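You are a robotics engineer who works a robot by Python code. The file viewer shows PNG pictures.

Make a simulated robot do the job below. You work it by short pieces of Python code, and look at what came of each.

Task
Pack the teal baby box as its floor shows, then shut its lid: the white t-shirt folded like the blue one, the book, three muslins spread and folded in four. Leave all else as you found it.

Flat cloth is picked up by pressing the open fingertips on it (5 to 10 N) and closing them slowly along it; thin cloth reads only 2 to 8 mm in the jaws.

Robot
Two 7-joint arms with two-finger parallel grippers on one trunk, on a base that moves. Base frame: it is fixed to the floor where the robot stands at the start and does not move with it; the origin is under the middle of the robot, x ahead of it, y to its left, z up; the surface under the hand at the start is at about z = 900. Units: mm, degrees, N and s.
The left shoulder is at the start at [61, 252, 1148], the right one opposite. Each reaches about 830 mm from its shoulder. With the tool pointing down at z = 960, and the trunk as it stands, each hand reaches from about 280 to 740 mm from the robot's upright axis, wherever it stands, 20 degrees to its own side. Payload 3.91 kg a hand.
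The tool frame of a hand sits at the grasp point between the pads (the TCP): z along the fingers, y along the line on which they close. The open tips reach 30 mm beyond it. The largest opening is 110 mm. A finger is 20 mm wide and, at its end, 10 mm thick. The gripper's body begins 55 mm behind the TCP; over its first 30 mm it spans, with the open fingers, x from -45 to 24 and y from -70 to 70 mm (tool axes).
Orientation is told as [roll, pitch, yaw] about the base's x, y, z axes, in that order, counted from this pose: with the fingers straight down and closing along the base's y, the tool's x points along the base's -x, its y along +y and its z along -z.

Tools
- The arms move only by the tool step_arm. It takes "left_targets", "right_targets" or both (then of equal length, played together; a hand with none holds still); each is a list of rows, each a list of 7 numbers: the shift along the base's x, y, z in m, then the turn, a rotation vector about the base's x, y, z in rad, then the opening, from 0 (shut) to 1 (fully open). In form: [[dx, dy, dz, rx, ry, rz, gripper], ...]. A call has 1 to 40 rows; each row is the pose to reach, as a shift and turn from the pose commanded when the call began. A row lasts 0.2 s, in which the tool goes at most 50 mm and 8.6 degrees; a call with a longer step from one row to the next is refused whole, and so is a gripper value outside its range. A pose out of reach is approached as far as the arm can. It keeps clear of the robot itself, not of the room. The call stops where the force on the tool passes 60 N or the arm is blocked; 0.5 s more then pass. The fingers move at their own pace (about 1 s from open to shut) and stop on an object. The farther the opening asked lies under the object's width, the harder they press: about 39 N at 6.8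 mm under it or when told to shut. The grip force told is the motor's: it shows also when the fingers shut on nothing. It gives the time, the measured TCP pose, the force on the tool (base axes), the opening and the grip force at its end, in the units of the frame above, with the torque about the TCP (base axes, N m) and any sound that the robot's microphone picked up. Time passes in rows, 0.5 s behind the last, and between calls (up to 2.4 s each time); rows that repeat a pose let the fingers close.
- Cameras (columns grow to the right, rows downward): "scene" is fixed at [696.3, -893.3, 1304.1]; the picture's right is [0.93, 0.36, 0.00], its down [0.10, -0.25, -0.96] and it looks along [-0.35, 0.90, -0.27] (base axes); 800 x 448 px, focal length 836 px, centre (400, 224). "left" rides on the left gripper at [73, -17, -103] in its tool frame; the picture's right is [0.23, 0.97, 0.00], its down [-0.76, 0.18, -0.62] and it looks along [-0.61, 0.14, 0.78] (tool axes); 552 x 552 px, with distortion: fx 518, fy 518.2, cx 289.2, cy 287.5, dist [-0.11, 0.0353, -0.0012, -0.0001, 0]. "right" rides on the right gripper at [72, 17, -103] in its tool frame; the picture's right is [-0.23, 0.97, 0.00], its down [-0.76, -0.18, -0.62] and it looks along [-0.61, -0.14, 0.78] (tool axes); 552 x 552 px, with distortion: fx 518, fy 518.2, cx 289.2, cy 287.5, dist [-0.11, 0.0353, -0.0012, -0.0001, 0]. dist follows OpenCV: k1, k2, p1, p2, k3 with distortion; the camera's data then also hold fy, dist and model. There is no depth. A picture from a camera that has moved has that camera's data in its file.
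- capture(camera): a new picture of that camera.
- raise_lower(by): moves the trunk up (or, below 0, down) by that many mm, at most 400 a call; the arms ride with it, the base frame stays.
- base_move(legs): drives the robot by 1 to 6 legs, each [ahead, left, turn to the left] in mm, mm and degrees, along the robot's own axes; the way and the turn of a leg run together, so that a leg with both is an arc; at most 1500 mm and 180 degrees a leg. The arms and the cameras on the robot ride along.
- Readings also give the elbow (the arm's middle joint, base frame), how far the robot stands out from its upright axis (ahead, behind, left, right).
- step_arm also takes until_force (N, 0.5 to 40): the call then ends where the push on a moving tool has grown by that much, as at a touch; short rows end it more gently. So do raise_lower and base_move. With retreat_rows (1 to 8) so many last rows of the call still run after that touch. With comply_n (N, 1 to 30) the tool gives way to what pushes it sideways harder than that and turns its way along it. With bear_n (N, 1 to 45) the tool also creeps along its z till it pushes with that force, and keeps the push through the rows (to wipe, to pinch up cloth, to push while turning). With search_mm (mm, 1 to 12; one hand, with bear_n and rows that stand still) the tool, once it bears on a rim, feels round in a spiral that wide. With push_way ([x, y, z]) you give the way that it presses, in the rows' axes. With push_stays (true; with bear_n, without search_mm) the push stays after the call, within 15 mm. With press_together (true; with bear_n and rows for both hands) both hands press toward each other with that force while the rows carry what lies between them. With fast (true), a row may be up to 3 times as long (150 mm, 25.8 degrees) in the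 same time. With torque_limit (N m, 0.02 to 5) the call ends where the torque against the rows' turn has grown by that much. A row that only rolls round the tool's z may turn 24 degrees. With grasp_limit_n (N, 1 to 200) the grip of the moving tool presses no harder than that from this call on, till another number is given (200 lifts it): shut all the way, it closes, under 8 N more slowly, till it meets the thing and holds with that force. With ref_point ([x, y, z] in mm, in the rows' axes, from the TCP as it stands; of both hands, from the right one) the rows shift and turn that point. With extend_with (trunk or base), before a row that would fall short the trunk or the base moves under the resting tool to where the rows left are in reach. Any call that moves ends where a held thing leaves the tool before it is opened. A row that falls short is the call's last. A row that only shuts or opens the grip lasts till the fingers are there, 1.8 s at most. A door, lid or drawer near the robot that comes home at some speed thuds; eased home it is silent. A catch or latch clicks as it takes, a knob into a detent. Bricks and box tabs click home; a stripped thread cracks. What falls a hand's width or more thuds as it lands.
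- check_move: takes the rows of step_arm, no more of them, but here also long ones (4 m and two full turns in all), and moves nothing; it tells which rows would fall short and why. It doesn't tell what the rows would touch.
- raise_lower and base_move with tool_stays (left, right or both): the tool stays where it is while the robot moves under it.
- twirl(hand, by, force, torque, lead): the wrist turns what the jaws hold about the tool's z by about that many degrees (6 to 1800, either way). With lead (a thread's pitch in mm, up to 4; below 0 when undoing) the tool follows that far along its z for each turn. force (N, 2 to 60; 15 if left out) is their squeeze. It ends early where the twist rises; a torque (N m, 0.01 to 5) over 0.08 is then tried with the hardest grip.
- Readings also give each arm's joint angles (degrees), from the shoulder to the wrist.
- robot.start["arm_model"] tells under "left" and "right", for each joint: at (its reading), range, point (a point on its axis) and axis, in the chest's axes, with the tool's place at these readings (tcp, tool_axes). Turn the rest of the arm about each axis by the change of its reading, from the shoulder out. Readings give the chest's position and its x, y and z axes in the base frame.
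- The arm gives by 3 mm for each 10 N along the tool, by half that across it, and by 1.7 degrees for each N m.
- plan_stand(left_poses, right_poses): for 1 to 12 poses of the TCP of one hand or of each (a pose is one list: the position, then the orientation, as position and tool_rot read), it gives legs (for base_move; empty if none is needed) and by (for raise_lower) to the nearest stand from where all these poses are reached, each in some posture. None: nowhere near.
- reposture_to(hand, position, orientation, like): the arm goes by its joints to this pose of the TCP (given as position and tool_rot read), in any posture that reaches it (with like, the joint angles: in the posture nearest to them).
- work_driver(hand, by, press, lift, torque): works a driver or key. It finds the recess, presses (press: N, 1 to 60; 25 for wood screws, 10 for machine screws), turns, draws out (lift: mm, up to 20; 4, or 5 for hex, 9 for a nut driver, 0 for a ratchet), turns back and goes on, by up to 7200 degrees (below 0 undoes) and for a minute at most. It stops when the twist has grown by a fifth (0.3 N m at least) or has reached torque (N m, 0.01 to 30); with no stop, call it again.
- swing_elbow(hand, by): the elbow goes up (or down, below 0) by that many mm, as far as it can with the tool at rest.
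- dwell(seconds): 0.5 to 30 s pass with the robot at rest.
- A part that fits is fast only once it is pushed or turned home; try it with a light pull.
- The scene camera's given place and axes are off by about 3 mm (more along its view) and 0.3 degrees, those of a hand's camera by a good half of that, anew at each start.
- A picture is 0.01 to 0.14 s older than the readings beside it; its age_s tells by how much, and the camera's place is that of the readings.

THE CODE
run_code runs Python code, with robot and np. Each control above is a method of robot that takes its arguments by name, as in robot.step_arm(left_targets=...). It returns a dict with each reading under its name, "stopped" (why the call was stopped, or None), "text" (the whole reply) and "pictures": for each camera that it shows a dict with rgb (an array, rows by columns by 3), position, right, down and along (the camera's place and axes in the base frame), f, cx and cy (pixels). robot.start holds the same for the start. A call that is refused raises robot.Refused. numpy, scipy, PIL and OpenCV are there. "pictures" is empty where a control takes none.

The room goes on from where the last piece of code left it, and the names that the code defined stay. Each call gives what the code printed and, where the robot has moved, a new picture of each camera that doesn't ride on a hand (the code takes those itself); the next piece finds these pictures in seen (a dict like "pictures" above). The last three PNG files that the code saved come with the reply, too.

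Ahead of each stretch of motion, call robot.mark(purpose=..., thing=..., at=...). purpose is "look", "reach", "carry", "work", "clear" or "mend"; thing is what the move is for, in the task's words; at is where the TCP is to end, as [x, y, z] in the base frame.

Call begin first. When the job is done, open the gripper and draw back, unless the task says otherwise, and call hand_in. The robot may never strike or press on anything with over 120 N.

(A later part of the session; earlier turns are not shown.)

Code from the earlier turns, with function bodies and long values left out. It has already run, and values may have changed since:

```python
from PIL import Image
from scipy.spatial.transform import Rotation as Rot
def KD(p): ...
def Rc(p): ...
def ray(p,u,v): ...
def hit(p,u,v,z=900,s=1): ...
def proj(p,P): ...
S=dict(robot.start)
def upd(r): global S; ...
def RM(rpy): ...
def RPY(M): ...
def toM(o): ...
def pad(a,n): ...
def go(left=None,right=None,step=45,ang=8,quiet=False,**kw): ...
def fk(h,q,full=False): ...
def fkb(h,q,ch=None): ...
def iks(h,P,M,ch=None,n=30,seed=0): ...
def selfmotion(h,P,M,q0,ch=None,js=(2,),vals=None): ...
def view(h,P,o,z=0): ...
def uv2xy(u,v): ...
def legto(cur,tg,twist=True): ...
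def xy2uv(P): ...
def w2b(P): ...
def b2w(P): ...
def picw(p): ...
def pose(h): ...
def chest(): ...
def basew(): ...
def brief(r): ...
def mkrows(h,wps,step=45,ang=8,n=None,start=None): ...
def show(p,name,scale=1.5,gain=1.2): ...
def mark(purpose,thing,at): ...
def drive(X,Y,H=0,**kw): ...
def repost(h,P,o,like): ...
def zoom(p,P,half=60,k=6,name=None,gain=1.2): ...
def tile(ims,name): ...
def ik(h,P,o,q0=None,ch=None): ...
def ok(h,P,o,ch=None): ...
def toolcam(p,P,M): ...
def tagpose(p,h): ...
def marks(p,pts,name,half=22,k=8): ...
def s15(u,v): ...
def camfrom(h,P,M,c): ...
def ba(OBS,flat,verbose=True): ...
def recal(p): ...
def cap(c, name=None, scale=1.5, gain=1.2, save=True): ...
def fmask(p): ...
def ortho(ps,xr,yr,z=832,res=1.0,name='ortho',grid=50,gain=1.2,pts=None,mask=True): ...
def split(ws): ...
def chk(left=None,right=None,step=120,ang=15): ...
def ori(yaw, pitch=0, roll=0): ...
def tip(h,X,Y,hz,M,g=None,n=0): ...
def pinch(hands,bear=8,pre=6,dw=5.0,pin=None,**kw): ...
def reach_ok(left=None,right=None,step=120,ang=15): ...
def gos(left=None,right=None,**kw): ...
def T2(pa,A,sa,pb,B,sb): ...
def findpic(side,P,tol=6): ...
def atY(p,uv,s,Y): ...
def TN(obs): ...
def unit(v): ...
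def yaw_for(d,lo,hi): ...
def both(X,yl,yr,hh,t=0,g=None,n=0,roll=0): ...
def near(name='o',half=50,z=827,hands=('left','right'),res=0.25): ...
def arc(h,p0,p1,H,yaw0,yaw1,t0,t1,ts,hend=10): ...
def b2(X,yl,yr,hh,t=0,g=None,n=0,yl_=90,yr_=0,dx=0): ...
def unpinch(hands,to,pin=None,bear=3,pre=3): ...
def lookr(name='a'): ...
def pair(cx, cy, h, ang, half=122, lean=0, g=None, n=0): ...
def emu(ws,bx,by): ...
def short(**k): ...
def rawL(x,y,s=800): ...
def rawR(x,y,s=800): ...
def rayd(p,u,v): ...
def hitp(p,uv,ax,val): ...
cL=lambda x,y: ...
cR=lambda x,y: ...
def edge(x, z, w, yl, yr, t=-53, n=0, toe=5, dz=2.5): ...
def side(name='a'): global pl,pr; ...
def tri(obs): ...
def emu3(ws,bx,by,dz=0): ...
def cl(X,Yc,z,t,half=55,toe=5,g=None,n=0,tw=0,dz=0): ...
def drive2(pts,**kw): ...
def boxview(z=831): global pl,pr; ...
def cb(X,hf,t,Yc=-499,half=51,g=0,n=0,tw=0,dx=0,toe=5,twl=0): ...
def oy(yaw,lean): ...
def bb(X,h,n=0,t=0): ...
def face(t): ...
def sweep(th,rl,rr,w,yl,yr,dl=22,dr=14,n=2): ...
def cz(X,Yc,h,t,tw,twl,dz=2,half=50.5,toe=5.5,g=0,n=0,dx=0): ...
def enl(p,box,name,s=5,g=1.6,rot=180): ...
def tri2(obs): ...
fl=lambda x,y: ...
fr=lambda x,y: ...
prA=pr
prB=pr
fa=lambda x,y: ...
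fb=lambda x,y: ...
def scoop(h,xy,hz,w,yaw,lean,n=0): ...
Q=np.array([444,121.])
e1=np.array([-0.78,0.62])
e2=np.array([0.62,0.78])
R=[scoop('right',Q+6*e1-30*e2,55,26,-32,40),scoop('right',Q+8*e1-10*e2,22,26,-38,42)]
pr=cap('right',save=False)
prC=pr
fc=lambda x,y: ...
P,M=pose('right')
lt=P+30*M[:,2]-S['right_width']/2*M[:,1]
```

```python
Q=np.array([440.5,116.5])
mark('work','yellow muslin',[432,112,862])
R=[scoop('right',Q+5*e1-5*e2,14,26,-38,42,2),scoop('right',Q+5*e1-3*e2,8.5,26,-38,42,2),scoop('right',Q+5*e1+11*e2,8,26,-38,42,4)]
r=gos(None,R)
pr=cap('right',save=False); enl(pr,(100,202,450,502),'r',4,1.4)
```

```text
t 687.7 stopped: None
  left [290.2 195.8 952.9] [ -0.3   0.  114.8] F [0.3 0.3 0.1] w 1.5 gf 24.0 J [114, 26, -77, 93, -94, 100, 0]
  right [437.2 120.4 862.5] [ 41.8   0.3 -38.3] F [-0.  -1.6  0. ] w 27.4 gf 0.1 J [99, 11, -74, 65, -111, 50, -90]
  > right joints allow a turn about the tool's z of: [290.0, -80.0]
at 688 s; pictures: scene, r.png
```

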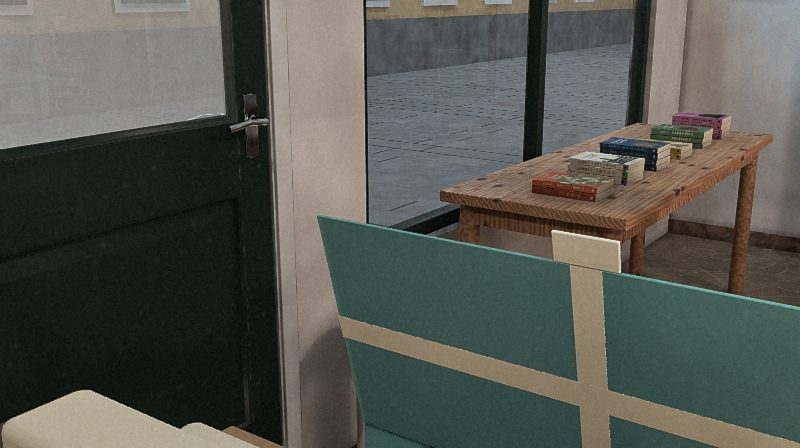

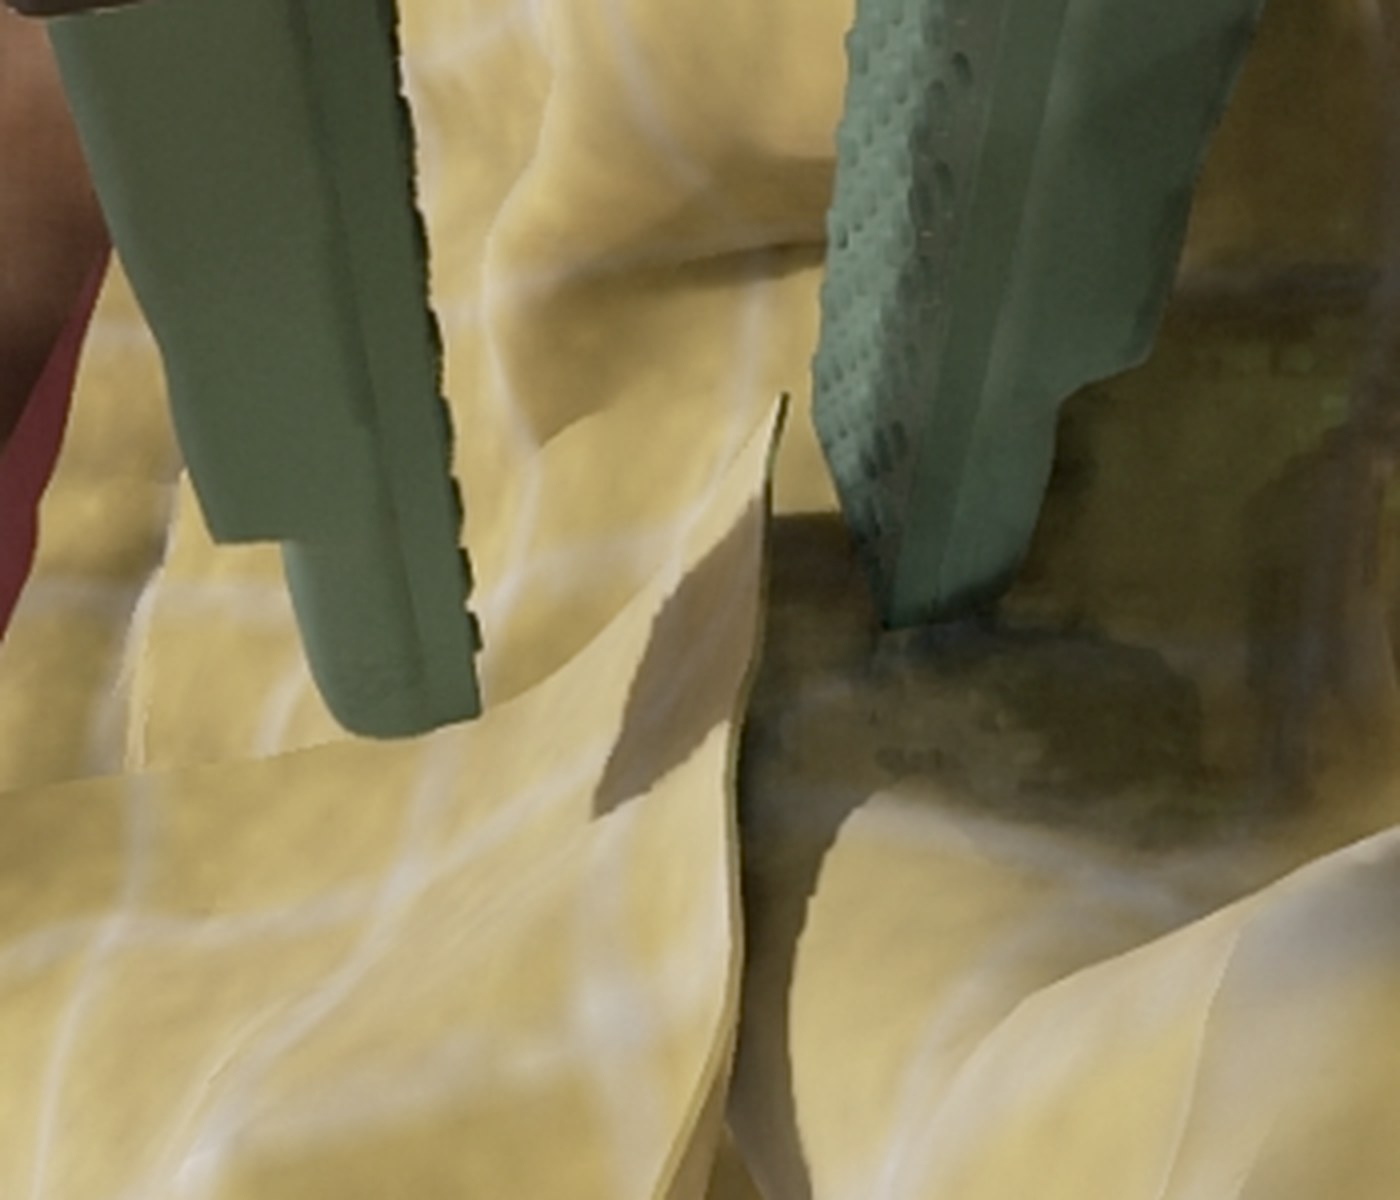

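```python
fd=lambda x,y:(pr,551-(100+x/4-.4),551-(202+y/4-.4))
P,M=pose('right')
for obs in ([fc(913,531),fd(785,395)],[fb(612,914),fd(785,395)],[fa(523,557),fd(785,395)]):
    X,e=tri(obs); print(X.round(1),e,'in tool',(M.T@(X-P)).round(1))
o_,d=ray(*fd(785,395))
for t in range(110,170,10): X=o_+d/np.linalg.norm(d)*t; print(t,X.round(1),(M.T@(X-P)).round(1))
```

```text
[442.7 118.1 839.5] [3.6, 3.6] in tool [ -5.9 -14.1  18.2]
[444.8 119.4 837.8] [2.6, 2.6] in tool [ -6.7 -13.5  21. ]
[439.6 119.3 843.8] [2.5, 2.5] in tool [ -2.7 -12.   14.3]
110 [418.8 120.7 870.2] [ 14.7  -3.2 -13.2]
120 [425.5 120.6 862.8] [ 9.3 -5.1 -5. ]
130 [432.2 120.5 855.4] [ 3.9 -7.   3.3]
140 [438.9 120.3 848. ] [-1.5 -8.9 11.5]
150 [445.6 120.2 840.6] [ -6.8 -10.8  19.7]
160 [452.3 120.1 833.2] [-12.2 -12.7  27.9]
at 688 s; pictures: none, as the robot has not moved
```

```python
a=Q+4*e1
R=[scoop('right',a+14*e2,9,19,-38,42,1),scoop('right',a+16*e2,10,13,-38,42,1),scoop('right',a+17*e2,11,0,-38,42,2),scoop('right',a+17*e2,11,0,-38,42,3)]
r=gos(None,R,grasp_limit_n=28)
pr=cap('right',save=False); enl(pr,(100,202,450,502),'r',3,1.4)
```

```text
t 689.5 stopped: None
  left [290.3 195.7 952.9] [ -0.3   0.  114.8] F [0.4 0.5 0. ] w 1.5 gf 23.7 J [114, 26, -77, 93, -94, 100, 0]
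  right [435.9 116.4 857.4] [ 42.   -0.2 -37.9] F [ 0.  -1.3  0. ] w 1.9 gf 23.8 J [99, 12, -74, 66, -112, 49, -90]
  > left_mean force: [0.22, -0.48, 0.05]
  > right_mean force: [-1.27, 0.39, 0.0]
  > right joints allow a turn about the tool's z of: [290.0, -80.0]
at 690 s; pictures: scene, r.png
```

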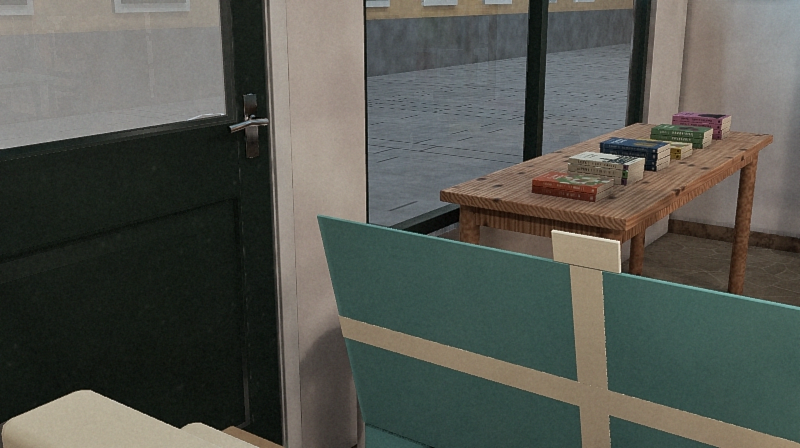

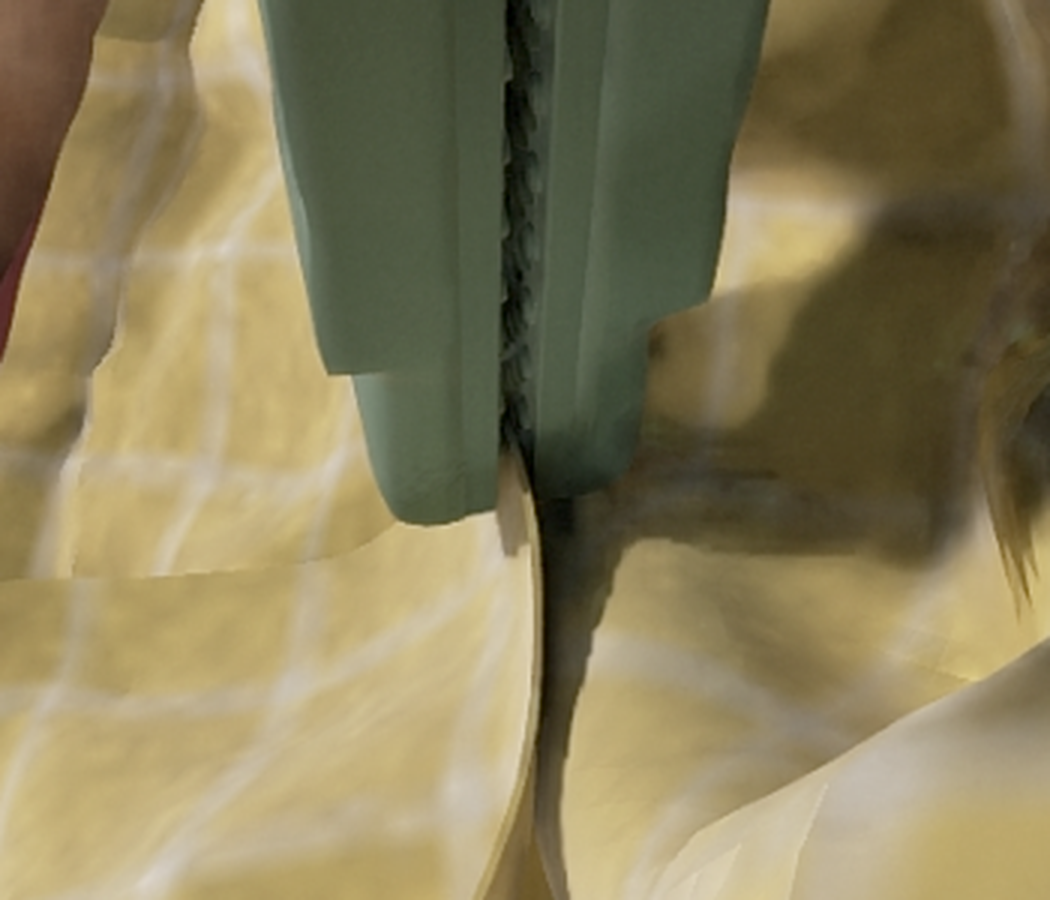

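```python
mark('work','yellow muslin',[210,85,1150])
Rx=lambda a: Rot.from_euler('x',-a,degrees=True).as_matrix()
L=[tip('left',285,200,135,ori(113,0),0,4),tip('left',265,205,200,ori(102,-2),0,4),tip('left',235,205,260,ori(94,-4),0,4),tip('left',205,203,300,ori(90,-5),0,3)]
R=[tip('right',425,85,75,ori(-48)@Rx(32),0,4),tip('right',365,15,170,ori(-66)@Rx(18),0,4),tip('right',280,-25,255,ori(-82)@Rx(8),0,4),tip('right',205,-35,300,ori(-90,-5),0,3)]
r=gos(L,R,quiet=True)
r=go([tip('left',205,220,300,ori(90,-5),0)],[tip('right',205,-52,300,ori(-90,-5),0)],step=2.5,until_force=0.6)
pl=cap('left',save=False); pr=cap('right',save=False)
tile([Image.fromarray(pl['rgb']).resize((750,750)),Image.fromarray(pr['rgb']).resize((750,750))],'a')
```

```text
t 694.9 stopped: stopped in row 5 (left hand): the force on the tool changed by as much as was asked; the commanded pose now lies on the row's line, as far along as the tool got
  left [ 202.2  210.2 1147.7] [-5.   0.1 90. ] F [0.2 0.3 0. ] w 1.5 gf 23.9 J [145, 32, -81, 103, -67, 103, -14]
  right [ 202.6  -42.3 1153.7] [  5.1  -0.1 -90. ] F [ 0.2 -1.1  0.1] w 1.9 gf 23.6 J [146, 32, -82, 103, -66, 104, -14]
  > left joints allow a turn about the tool's z of: [160.0, -190.0]
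  > right joints allow a turn about the tool's z of: [190.0, -160.0]
  > stopped in row 5 (left hand): the force on the tool changed by as much as was asked; the commanded pose now lies on the row's line, as far along as the tool got
at 695 s; pictures: scene, a.png
```

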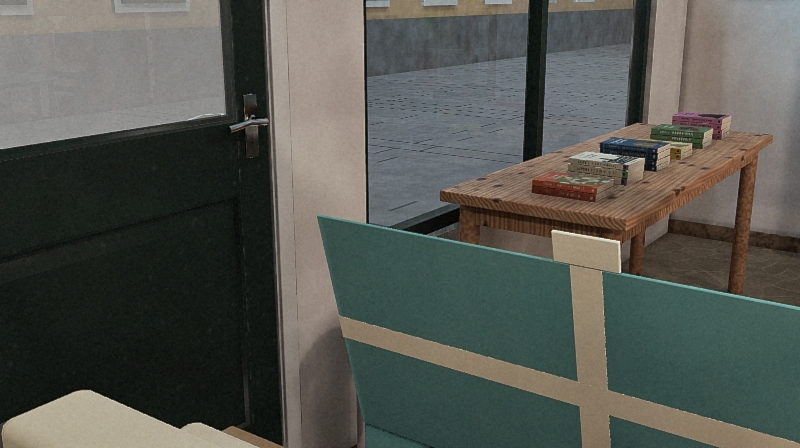

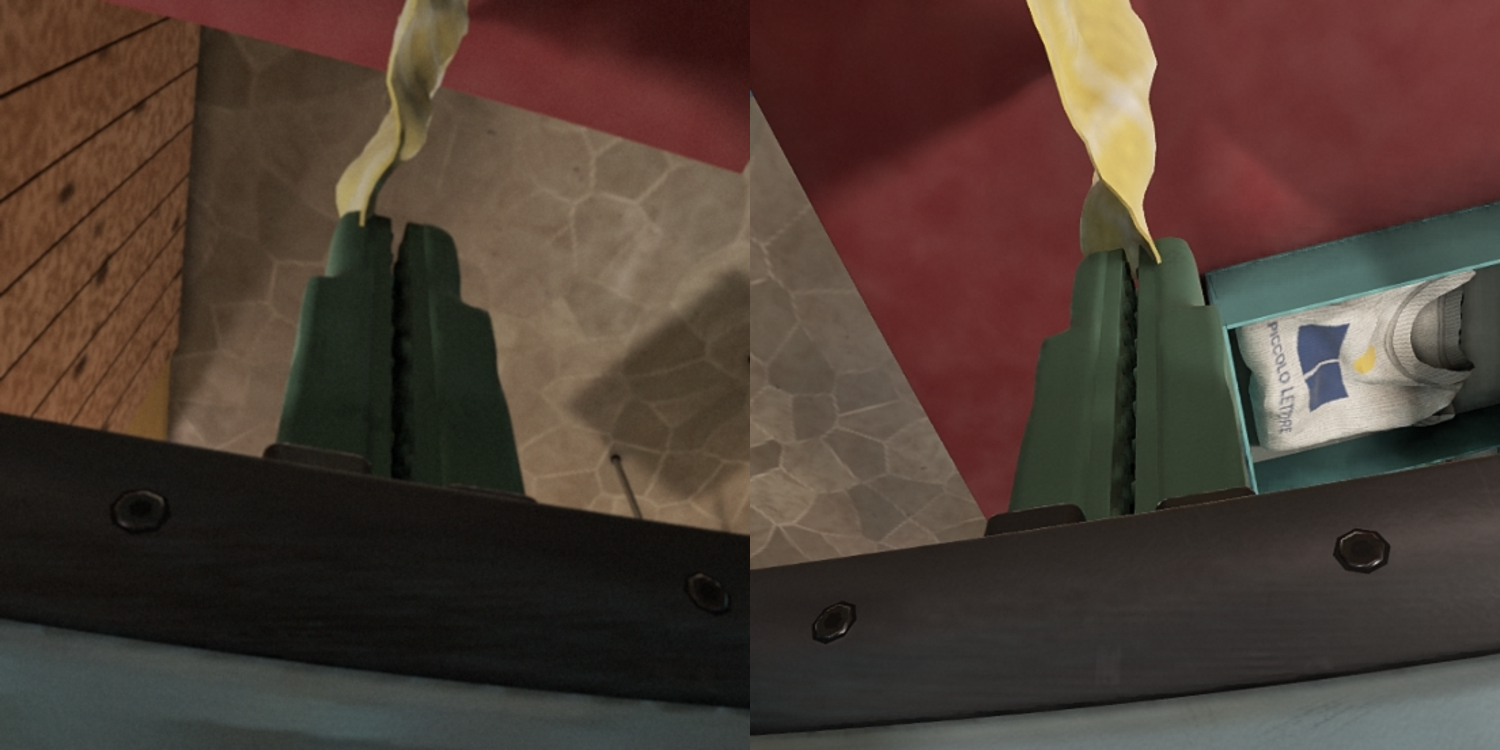

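```python
mark('work','yellow muslin',[298,20,858])
drive(-330,5)
hy=127; Yc=15; yl,yr=Yc+hy,Yc-hy
ws=[both(X,yl,yr,h,t,0) for X,h,t in [(20,295,3),(-26,280,8),(-28,228,8),(40,205,6),(118,160,5),(195,102,6),(255,46,10),(288,9,16)]]
print(short(**split(ws)))
r=gos(**split(ws),step=26)
o=near('o',half=70,z=826,res=0.27)
```

```text
base [-3.296e+02  5.200e+00 -1.000e-01] [490.0, 300.0, 470.0, 470.0] None
OK
t 704.1 stopped: None
  left [295.4 141.5 855.7] [15.8  0.1 90.2] F [ 0.7 -0.1  0.4] w 1.5 gf 23.9 J [114, 7, -95, 38, -80, 95, -59]
  right [ 295.9 -112.6  862.7] [-16.1   0.  -90.2] F [-0.  -1.6  0.4] w 1.9 gf 23.6 J [115, 4, -96, 35, -78, 96, -59]
  > left joints allow a turn about the tool's z of: [110.0, -230.0]
  > right joints allow a turn about the tool's z of: [230.0, -110.0]
at 704 s; pictures: scene, o.png
```

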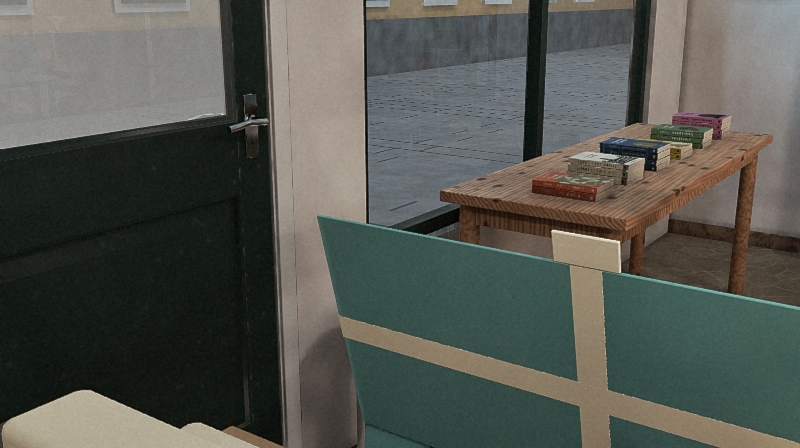

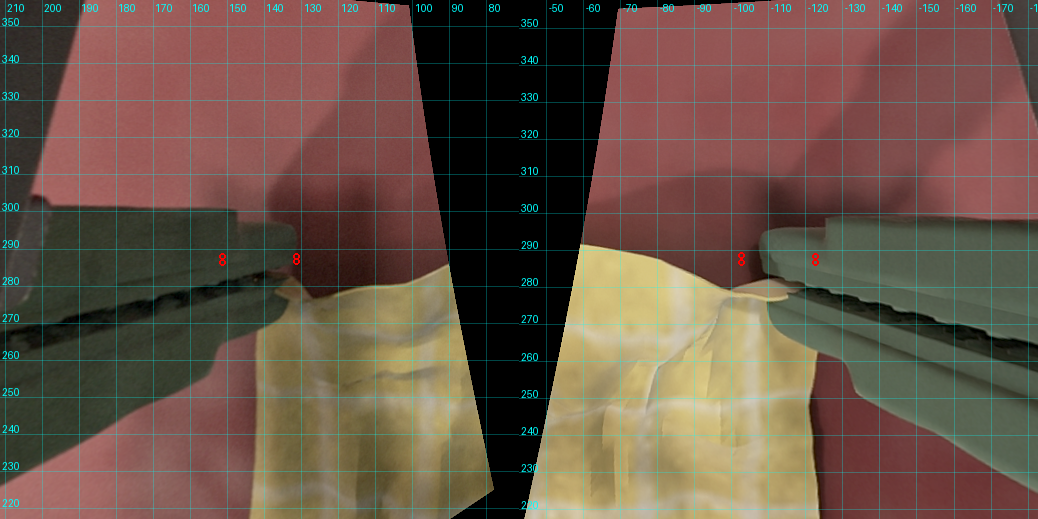

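```python
mark('clear','yellow muslin',[315,15,880])
rel=[both(290,yl,yr,9,15,0.16,2),both(312,yl,yr,9,4,0.16,3),both(316,yl,yr,45,-3,0.25,1)]
r=gos(**split(rel),quiet=True)
mark('reach','yellow muslin',[165,15,1020])
r=gos([tip('left',240,125,130,ori(135,0),0.38),tip('left',135,85,180,ori(180,0),0.38)],[tip('right',265,-80,130,ori(-40,-3),0.38),tip('right',190,-40,210,ori(5,-3),0.38)])
pl=cap('left',save=False); pr=cap('right',save=False)
tile([ortho([pl],(-10,350),(-170,190),z=823,res=0.55,name=None,grid=25,gain=1.0),ortho([pr],(-10,350),(-170,190),z=828,res=0.55,name=None,grid=25,gain=1.0)],'o')
```

```text
t 709.5 stopped: None
  left [ 135.1   84.8 1027.8] [-1.0e-01 -2.0e-01  1.8e+02] F [0.5 0.2 0.2] w 42.5 gf 0.0 J [138, 25, -94, 102, -72, 90, 76]
  right [ 188.3  -40.1 1064.6] [-0.  -3.2  5.1] F [ 0.1 -1.3  0.2] w 42.5 gf 0.0 J [135, 17, -86, 87, -78, 97, -114]
  > left joints allow a turn about the tool's z of: [250.0, -100.0]
  > right joints allow a turn about the tool's z of: [40.0, -50.0]
at 710 s; pictures: scene, o.png
```

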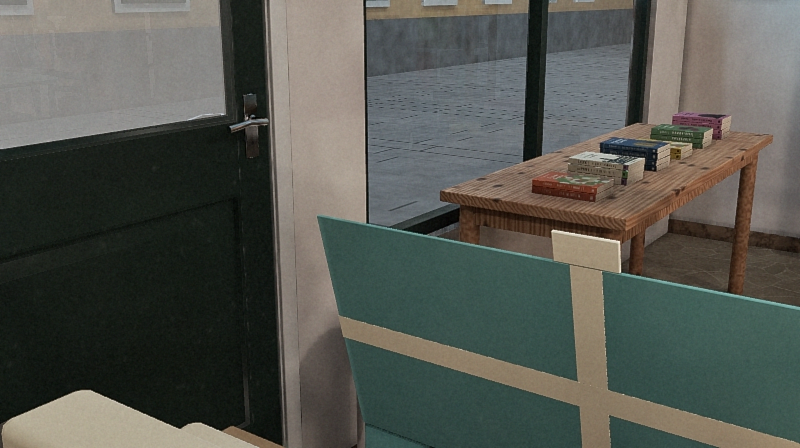

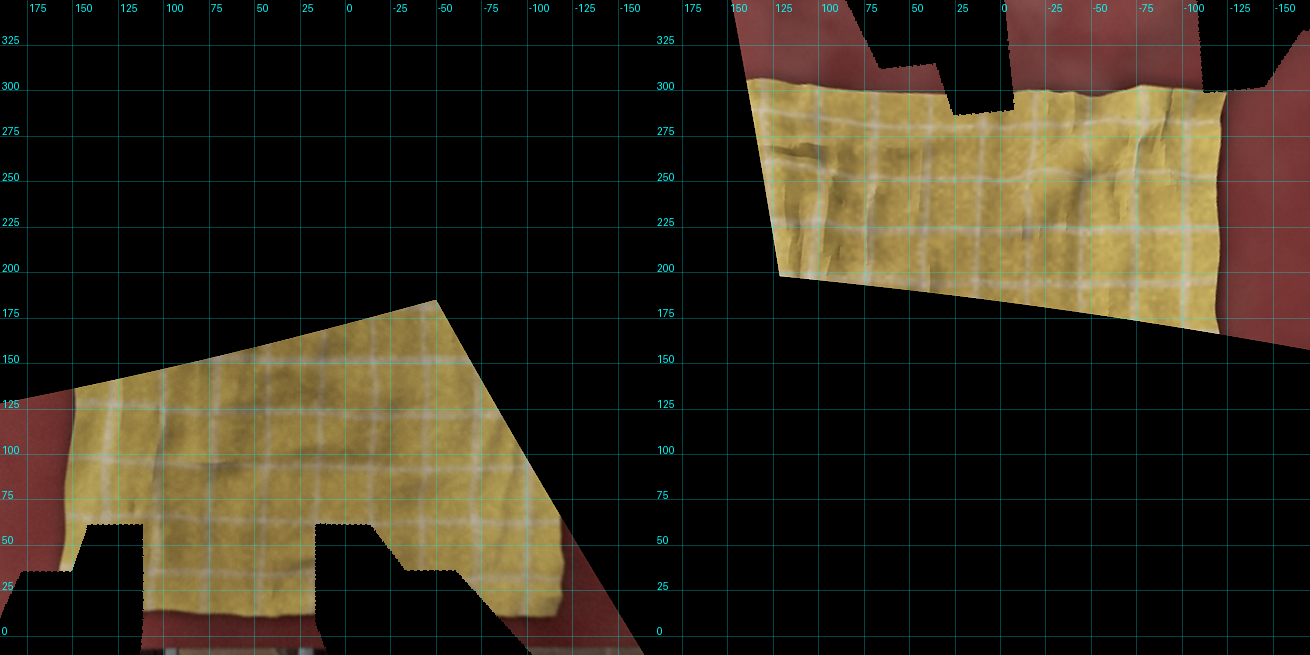

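```python
mark('reach','yellow muslin',[156,15,870])
r=gos([tip('left',45,30,80,ori(179,0),0.38),tip('left',30,18,22,ori(179,0),0.38)],[tip('right',268,2,90,ori(0,-3),0.38),tip('right',284,12,22,ori(-1,-2),0.38)])
o=near('o',half=50,z=825,res=0.2)
```

```text
t 711.2 stopped: None
  left [ 29.9  18.2 870. ] [ -0.2   0.2 179.2] F [ 0.5  0.4 -0.1] w 42.5 gf 0.1 J [126, 14, -105, 118, -90, 74, 102]
  right [283.4  11.8 875.5] [-0.1 -1.8 -1.1] F [ 0.1 -1.3  0.3] w 42.5 gf 0.0 J [117, 0, -96, 53, -89, 83, -125]
  > left joints allow a turn about the tool's z of: [270.0, -70.0]
  > right joints allow a turn about the tool's z of: [300.0, -40.0]
at 711 s; pictures: scene, o.png
```

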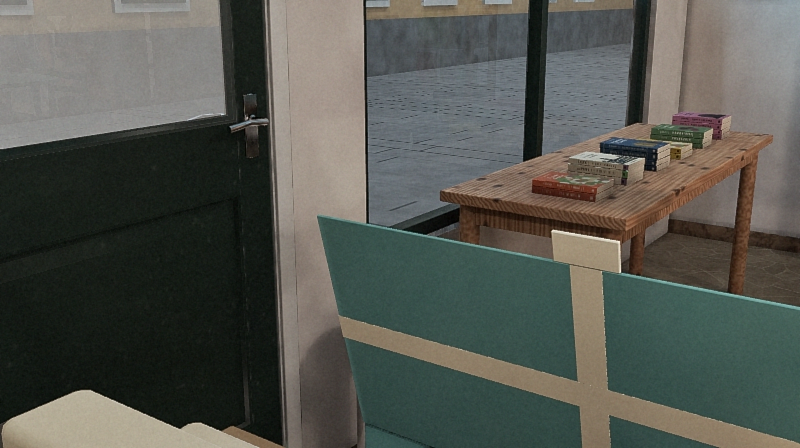

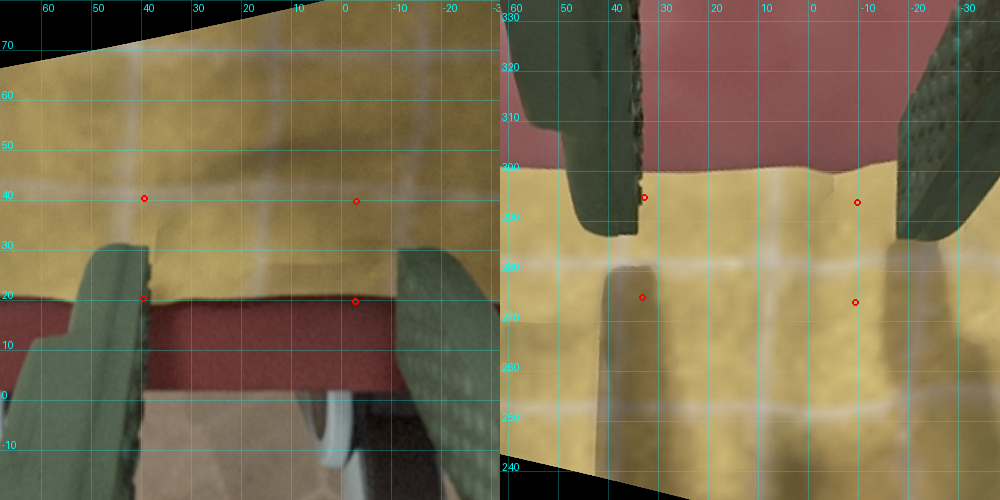

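```python
r=go([tip('left',32,17.5,6,ori(178,0),0.38)],[tip('right',284,9,7,ori(-1,-1),0.38)],quiet=True)
mark('work','yellow muslin',[158,13,850])
r=pinch(['left','right'],bear=7,pre=6,dw=4,grasp_limit_n=28)
o=near('l',half=50,z=826,res=0.2)
assert min(S['left_width'],S['right_width'])>1.4
half=125.5; cx=half-20
mark('work','yellow muslin',[cx,20,865])
ws=[pair(158,13,60,88,half,g=0),pair(152,16,150,88.5,half,g=0),pair(cx+20,100,156,90,half,lean=-13,g=0),pair(cx,163,150,90,half,lean=-23,g=0)]+[pair(cx,Y,h,90,half,lean=l,g=0) for Y,h,l in [(160,130,-25),(135,110,-27),(105,87,-31),(75,61,-34),(45,33,-35),(20,12,-35)]]
r=gos(**split(ws),step=24)
o=near('o',half=80,z=827,res=0.3)
```

```text
t 715.7 stopped: None
  left [ 31.3  17.4 848.5] [1.000e-01 0.000e+00 1.779e+02] F [1.3 1.2 7.5] w 2.2 gf 22.7 J [123, 14, -107, 116, -93, 73, 100]
  right [283.6  10.1 853.8] [ 0.  -1.3 -1. ] F [-1.2 -1.4  7.3] w 1.9 gf 24.0 J [115, 0, -97, 51, -89, 81, -126]
  > left_mean force: [1.08, -1.08, 5.99]
  > right_mean force: [-1.14, 0.58, 5.99]
  > left joints allow a turn about the tool's z of: [270.0, -70.0]
  > right joints allow a turn about the tool's z of: [300.0, -40.0]
t 721.2 stopped: None
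  left [-19.9   2.6 852.1] [ -34.6    0.  -179.9] F [0.9 0.3 0.5] w 2.2 gf 23.3 J [126, -11, -112, 102, -75, 97, 110]
  right [231.    1.7 856.7] [34.7  0.3  0.1] F [-0.4 -1.1  0.3] w 1.9 gf 24.1 J [103, 23, -82, 82, -83, 60, -127]
  > left joints allow a turn about the tool's z of: [280.0, -30.0]
  > right joints allow a turn about the tool's z of: [340.0, -40.0]
at 721 s; pictures: scene, l.png, o.png
```

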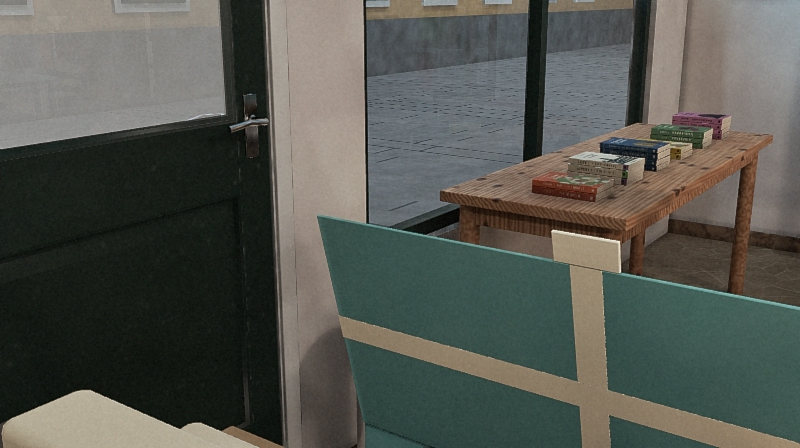

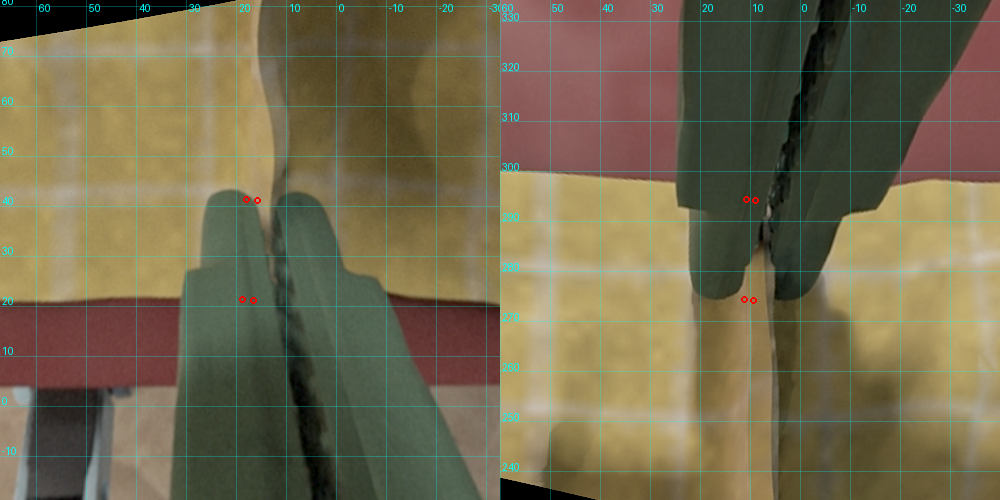

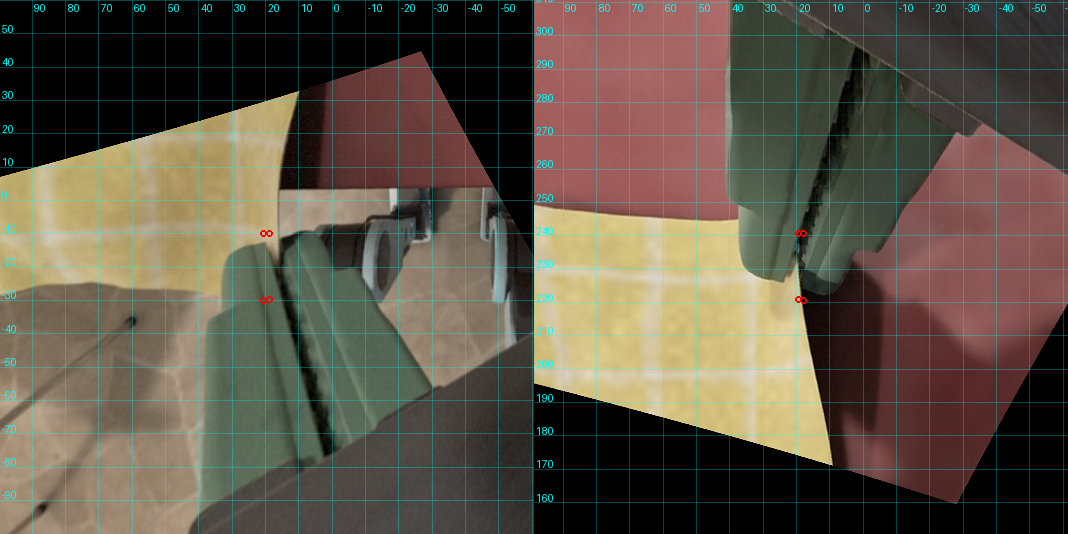

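```python
import inspect
print(half,cx)
print(pose('left'),pose('right'),basew())
```

```text
125.5 105.5
(array([-19.86874589,   2.62816503, 852.1       ]), array([[ 9.99998477e-01,  1.43664325e-03, -9.91073796e-04],
       [ 1.74532837e-03, -8.23135115e-01,  5.67842880e-01],
       [ 0.00000000e+00, -5.67843745e-01, -8.23136369e-01]])) (array([230.95307792,   1.69934932, 856.7       ]), array([[-0.99998477,  0.00154581, -0.00529829],
       [-0.0017453 ,  0.82214799,  0.56927114],
       [ 0.00523596,  0.56927172, -0.82213277]])) [np.float64(-329.73751174353663), np.float64(5.019388281931366), -0.09999999999999432]
at 721 s; pictures: none, as the robot has not moved
```

```python
mark('clear','yellow muslin',[40,130,1010])
rel=[pair(cx,20,13,90,half,lean=-35,g=0.13,n=2),pair(cx,9,19,90,half,lean=-35,g=0.16,n=2),pair(cx,-3,36,90,half,lean=-30,g=0.22,n=1)]
gos(**split(rel))
L=[tip('left',-12,50,110,ori(180,0,10),0.3),tip('left',40,130,190,ori(185),0.3)]
R=[tip('right',215,10,110,ori(0,0,10),0.3),tip('right',130,20,200,ori(5),0.3)]
gos(left=L,right=R)
pl=cap('left',save=False); pr=cap('right',save=False)
tile([ortho([pl],(-80,300),(-60,220),z=823,res=0.5,name=None,grid=25,gain=1.4),ortho([pr],(-80,300),(-60,220),z=829,res=0.5,name=None,grid=25,gain=1.4)],'o')
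tile([Image.fromarray(pl['rgb']),Image.fromarray(pr['rgb'])],'a')
```

```text
t 722.7 stopped: None
  left [-19.4 -17.8 879.9] [ -30.4    0.2 -179.9] F [0.1 0.4 0.1] w 24.1 gf 0.0 J [129, -11, -108, 102, -73, 97, 109]
  right [230.5 -18.5 885.8] [30.2 -0.3  0.1] F [-0.3 -1.3  0.3] w 24.1 gf 0.1 J [107, 25, -83, 85, -84, 65, -124]
  > left joints allow a turn about the tool's z of: [280.0, -20.0]
  > right joints allow a turn about the tool's z of: [300.0, -40.0]
t 725.4 stopped: None
  left [  39.7  130.4 1037.8] [   0.    -0.2 -175.4] F [0.4 0.2 0.2] w 32.9 gf 0.2 J [139, 37, -88, 125, -68, 91, 92]
  right [ 131.    21.4 1054.6] [0.1 0.  4.7] F [-0.1 -1.4 -0.1] w 32.9 gf 0.0 J [134, 10, -84, 90, -75, 97, -102]
  > left joints allow a turn about the tool's z of: [270.0, -90.0]
  > right joints allow a turn about the tool's z of: [300.0, -70.0]
at 725 s; pictures: scene, o.png, a.png
```

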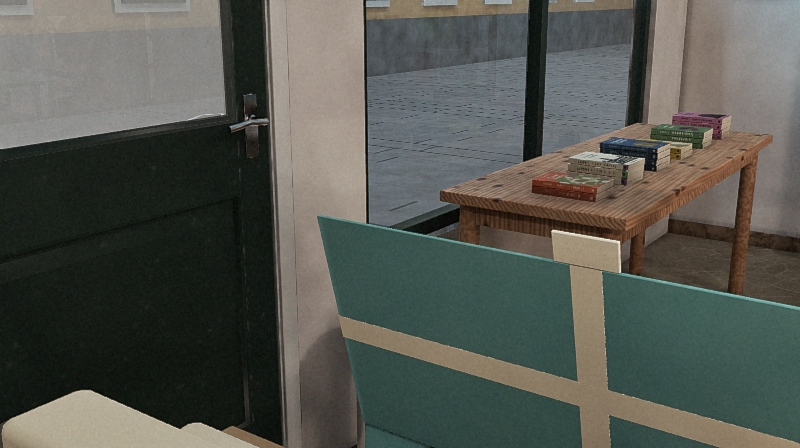

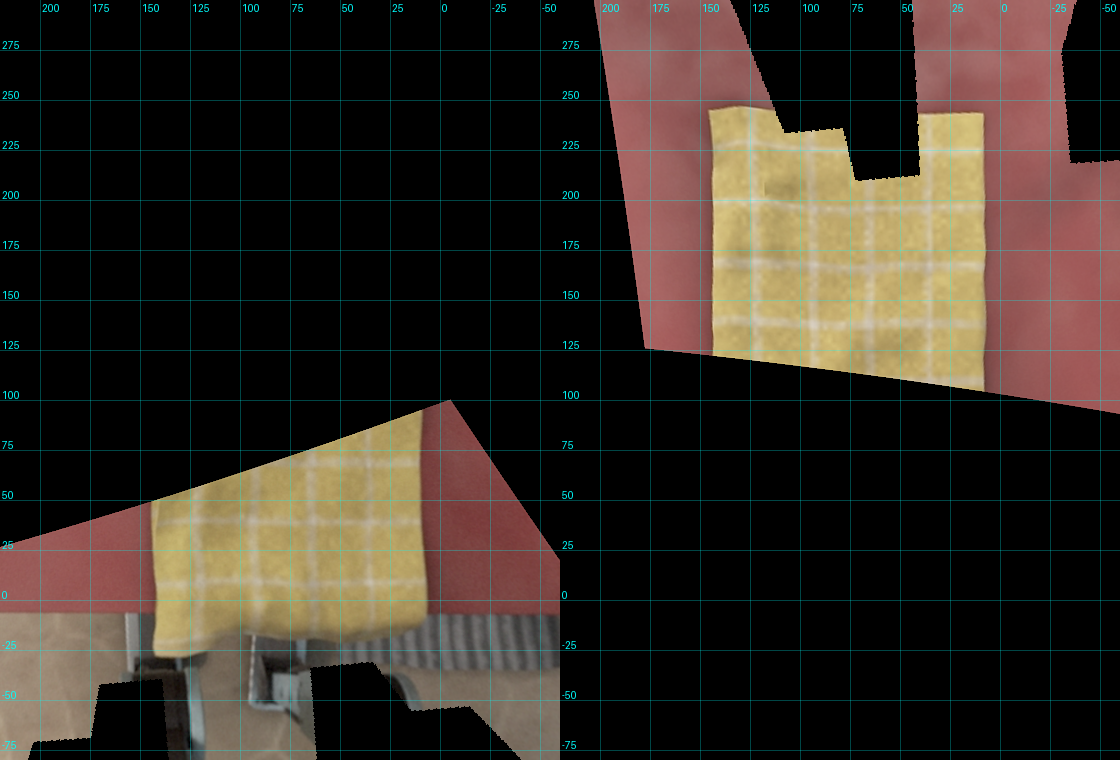

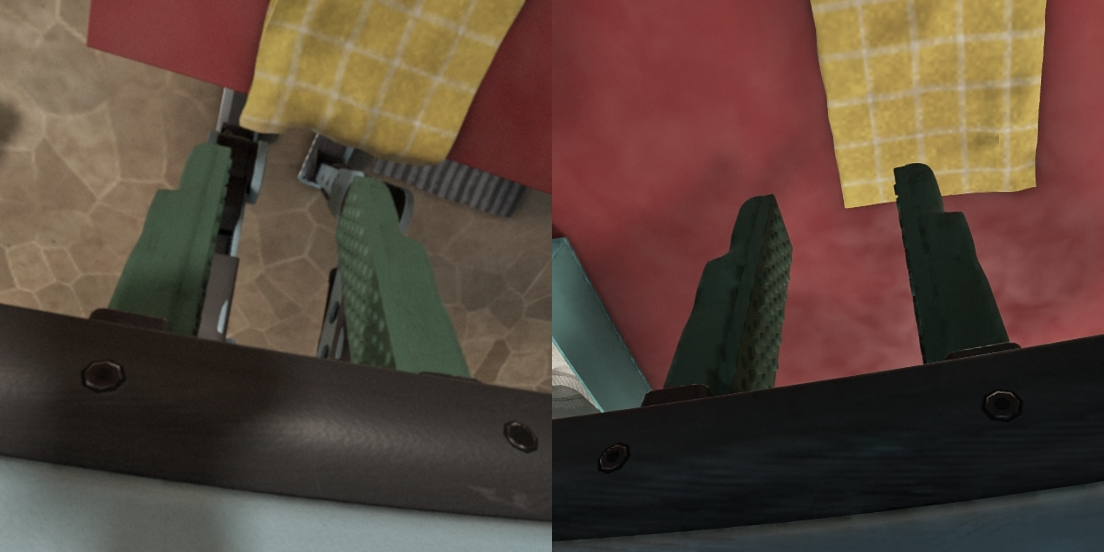

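```python
mark('reach','yellow muslin',[-50,132,800])
drive(-600,76)
upd(robot.raise_lower(by=-70))
print(S['chest'] if 'chest' in S else [k for k in S])
ws=[(tip('left',-150,165,90,ori(215,-35),0.3),tip('right',-120,-10,90,ori(35,-35),0.3)),cl(-75,76,20,-50,half=66,g=0.3),cl(-50,76,0,-53,half=56,g=0.3)]
short(**split(ws))
print(pose('left')[0],pose('right')[0])
```

```text
base [-593.7   76.8    0. ] [510.0, 300.0, 490.0, 340.0] None
['stopped', 'text', 'clock', 'left_position', 'left_tool_rot', 'left_force', 'left_moment', 'left_width', 'left_gripper_force', 'left_joint angles', 'left_elbow', 'right_position', 'right_tool_rot', 'right_force', 'right_moment', 'right_width', 'right_gripper_force', 'right_joint angles', 'right_elbow', 'trunk travel left (down, up)', 'robot x, y, heading', 'stands out', 'chest position', 'chest axes', 'pictures', 'arm_model', "left joints allow a turn about the tool's z of", "right joints allow a turn about the tool's z of", 'stopped in row 9 (right hand)', 'left_mean force', 'right_mean force', 'left hand out of reach, approached as far as the arm can', 'stopped in row 5 (right hand)', 'stopped in row 3 (right hand)', 'stopped in row 3 (left hand)', 'stopped in row 6 (left hand)', 'stopped in row 4 (right hand)', 'stopped in row 5 (left hand)']
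[-225.96494541  201.25244991  968.        ] [-135.43685017   92.04020713  986.5       ]
at 729 s; pictures: scene
```

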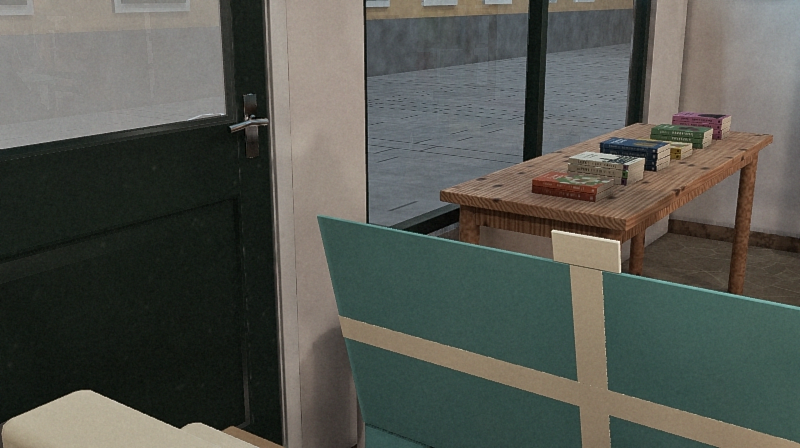

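```python
print(S['chest position'])
print(short(**split(ws)))
gos(**split(ws))
side(); pl0,pr0=pl,pr
```

```text
[1406.1, 574.7, 1052.9]
OK
t 733.2 stopped: None
  left [-72.8 134.5 838. ] [ 52.4  -3.2 -94.4] F [0.2 0.7 0.1] w 32.9 gf 0.1 J [96, 27, -79, 123, -164, 92, 172]
  right [-73.1  15.9 840.1] [-53.1  -3.   94. ] F [-0.3 -2.  -0.4] w 32.9 gf 0.0 J [133, 22, -117, 124, -150, 78, -153]
  > left joints allow a turn about the tool's z of: [360.0, 0.0]
  > right joints allow a turn about the tool's z of: [360.0, -50.0]
at 733 s; pictures: scene, a.png
```

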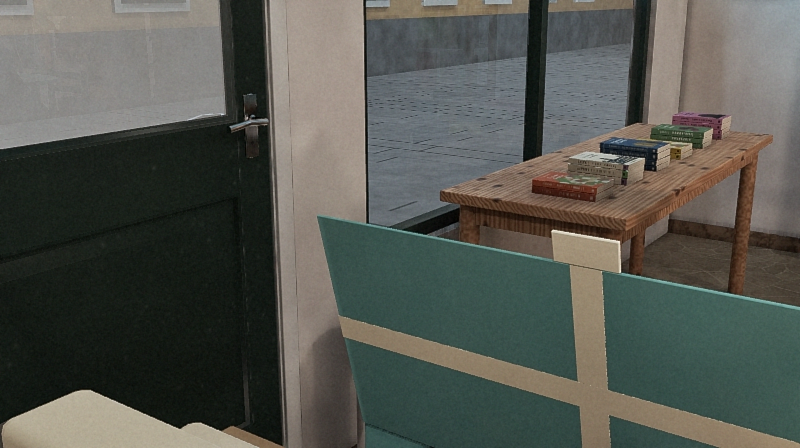

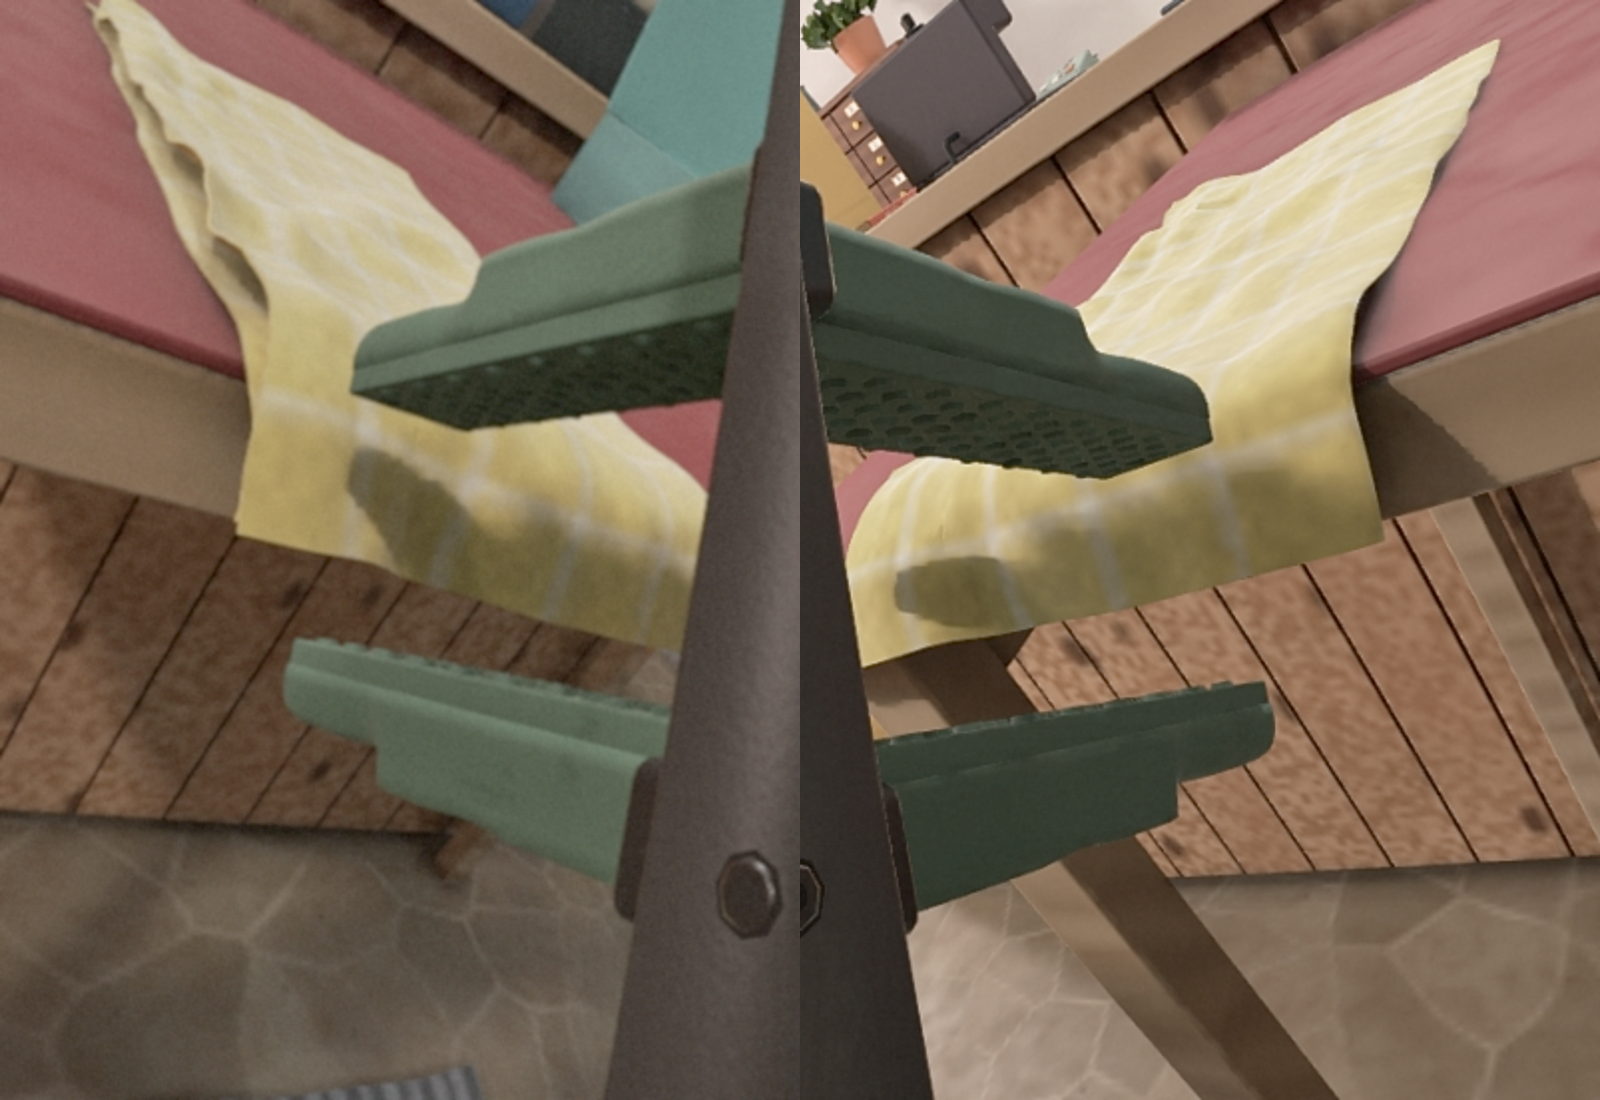

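```python
YL,YR=126,24.5
gos(**split([edge(-48,-38,68,YL+2,YR-2,n=3),edge(-20,-45,68,YL,YR,n=2),edge(2,-45,68,YL,YR,n=3,dz=4.4)]),step=12)
side()
```

```text
9 left hand would fall short: row 2, 3, 4 (row 2: joint 5, 7 at its end (1 is at the shoulder); short by 9.0 mm and 1.0 degrees; another posture of the arm reaches the last pose; with extend_with the robot looks for a place from which the rows are in reach)
Traceback (most recent call last):
  File "code232", line 2, in <module>
    gos(**split([edge(-48,-38,68,YL+2,YR-2,n=3),edge(-20,-45,68,YL,YR,n=2),edge(2,-45,68,YL,YR,n=3,dz=4.4)]),step=12)
    ~~~^^^^^^^^^^^^^^^^^^^^^^^^^^^^^^^^^^^^^^^^^^^^^^^^^^^^^^^^^^^^^^^^^^^^^^^^^^^^^^^^^^^^^^^^^^^^^^^^^^^^^^^^^^^^^^
  File "code47", line 12, in gos
    if not reach_ok(left,right,kw.get('step',45),kw.get('ang',8)): raise RuntimeError('out of reach, not moved')
                                                                   ^^^^^^^^^^^^^^^^^^^^^^^^^^^^^^^^^^^^^^^^^^^^^
RuntimeError: out of reach, not moved
at 733 s; pictures: scene
```

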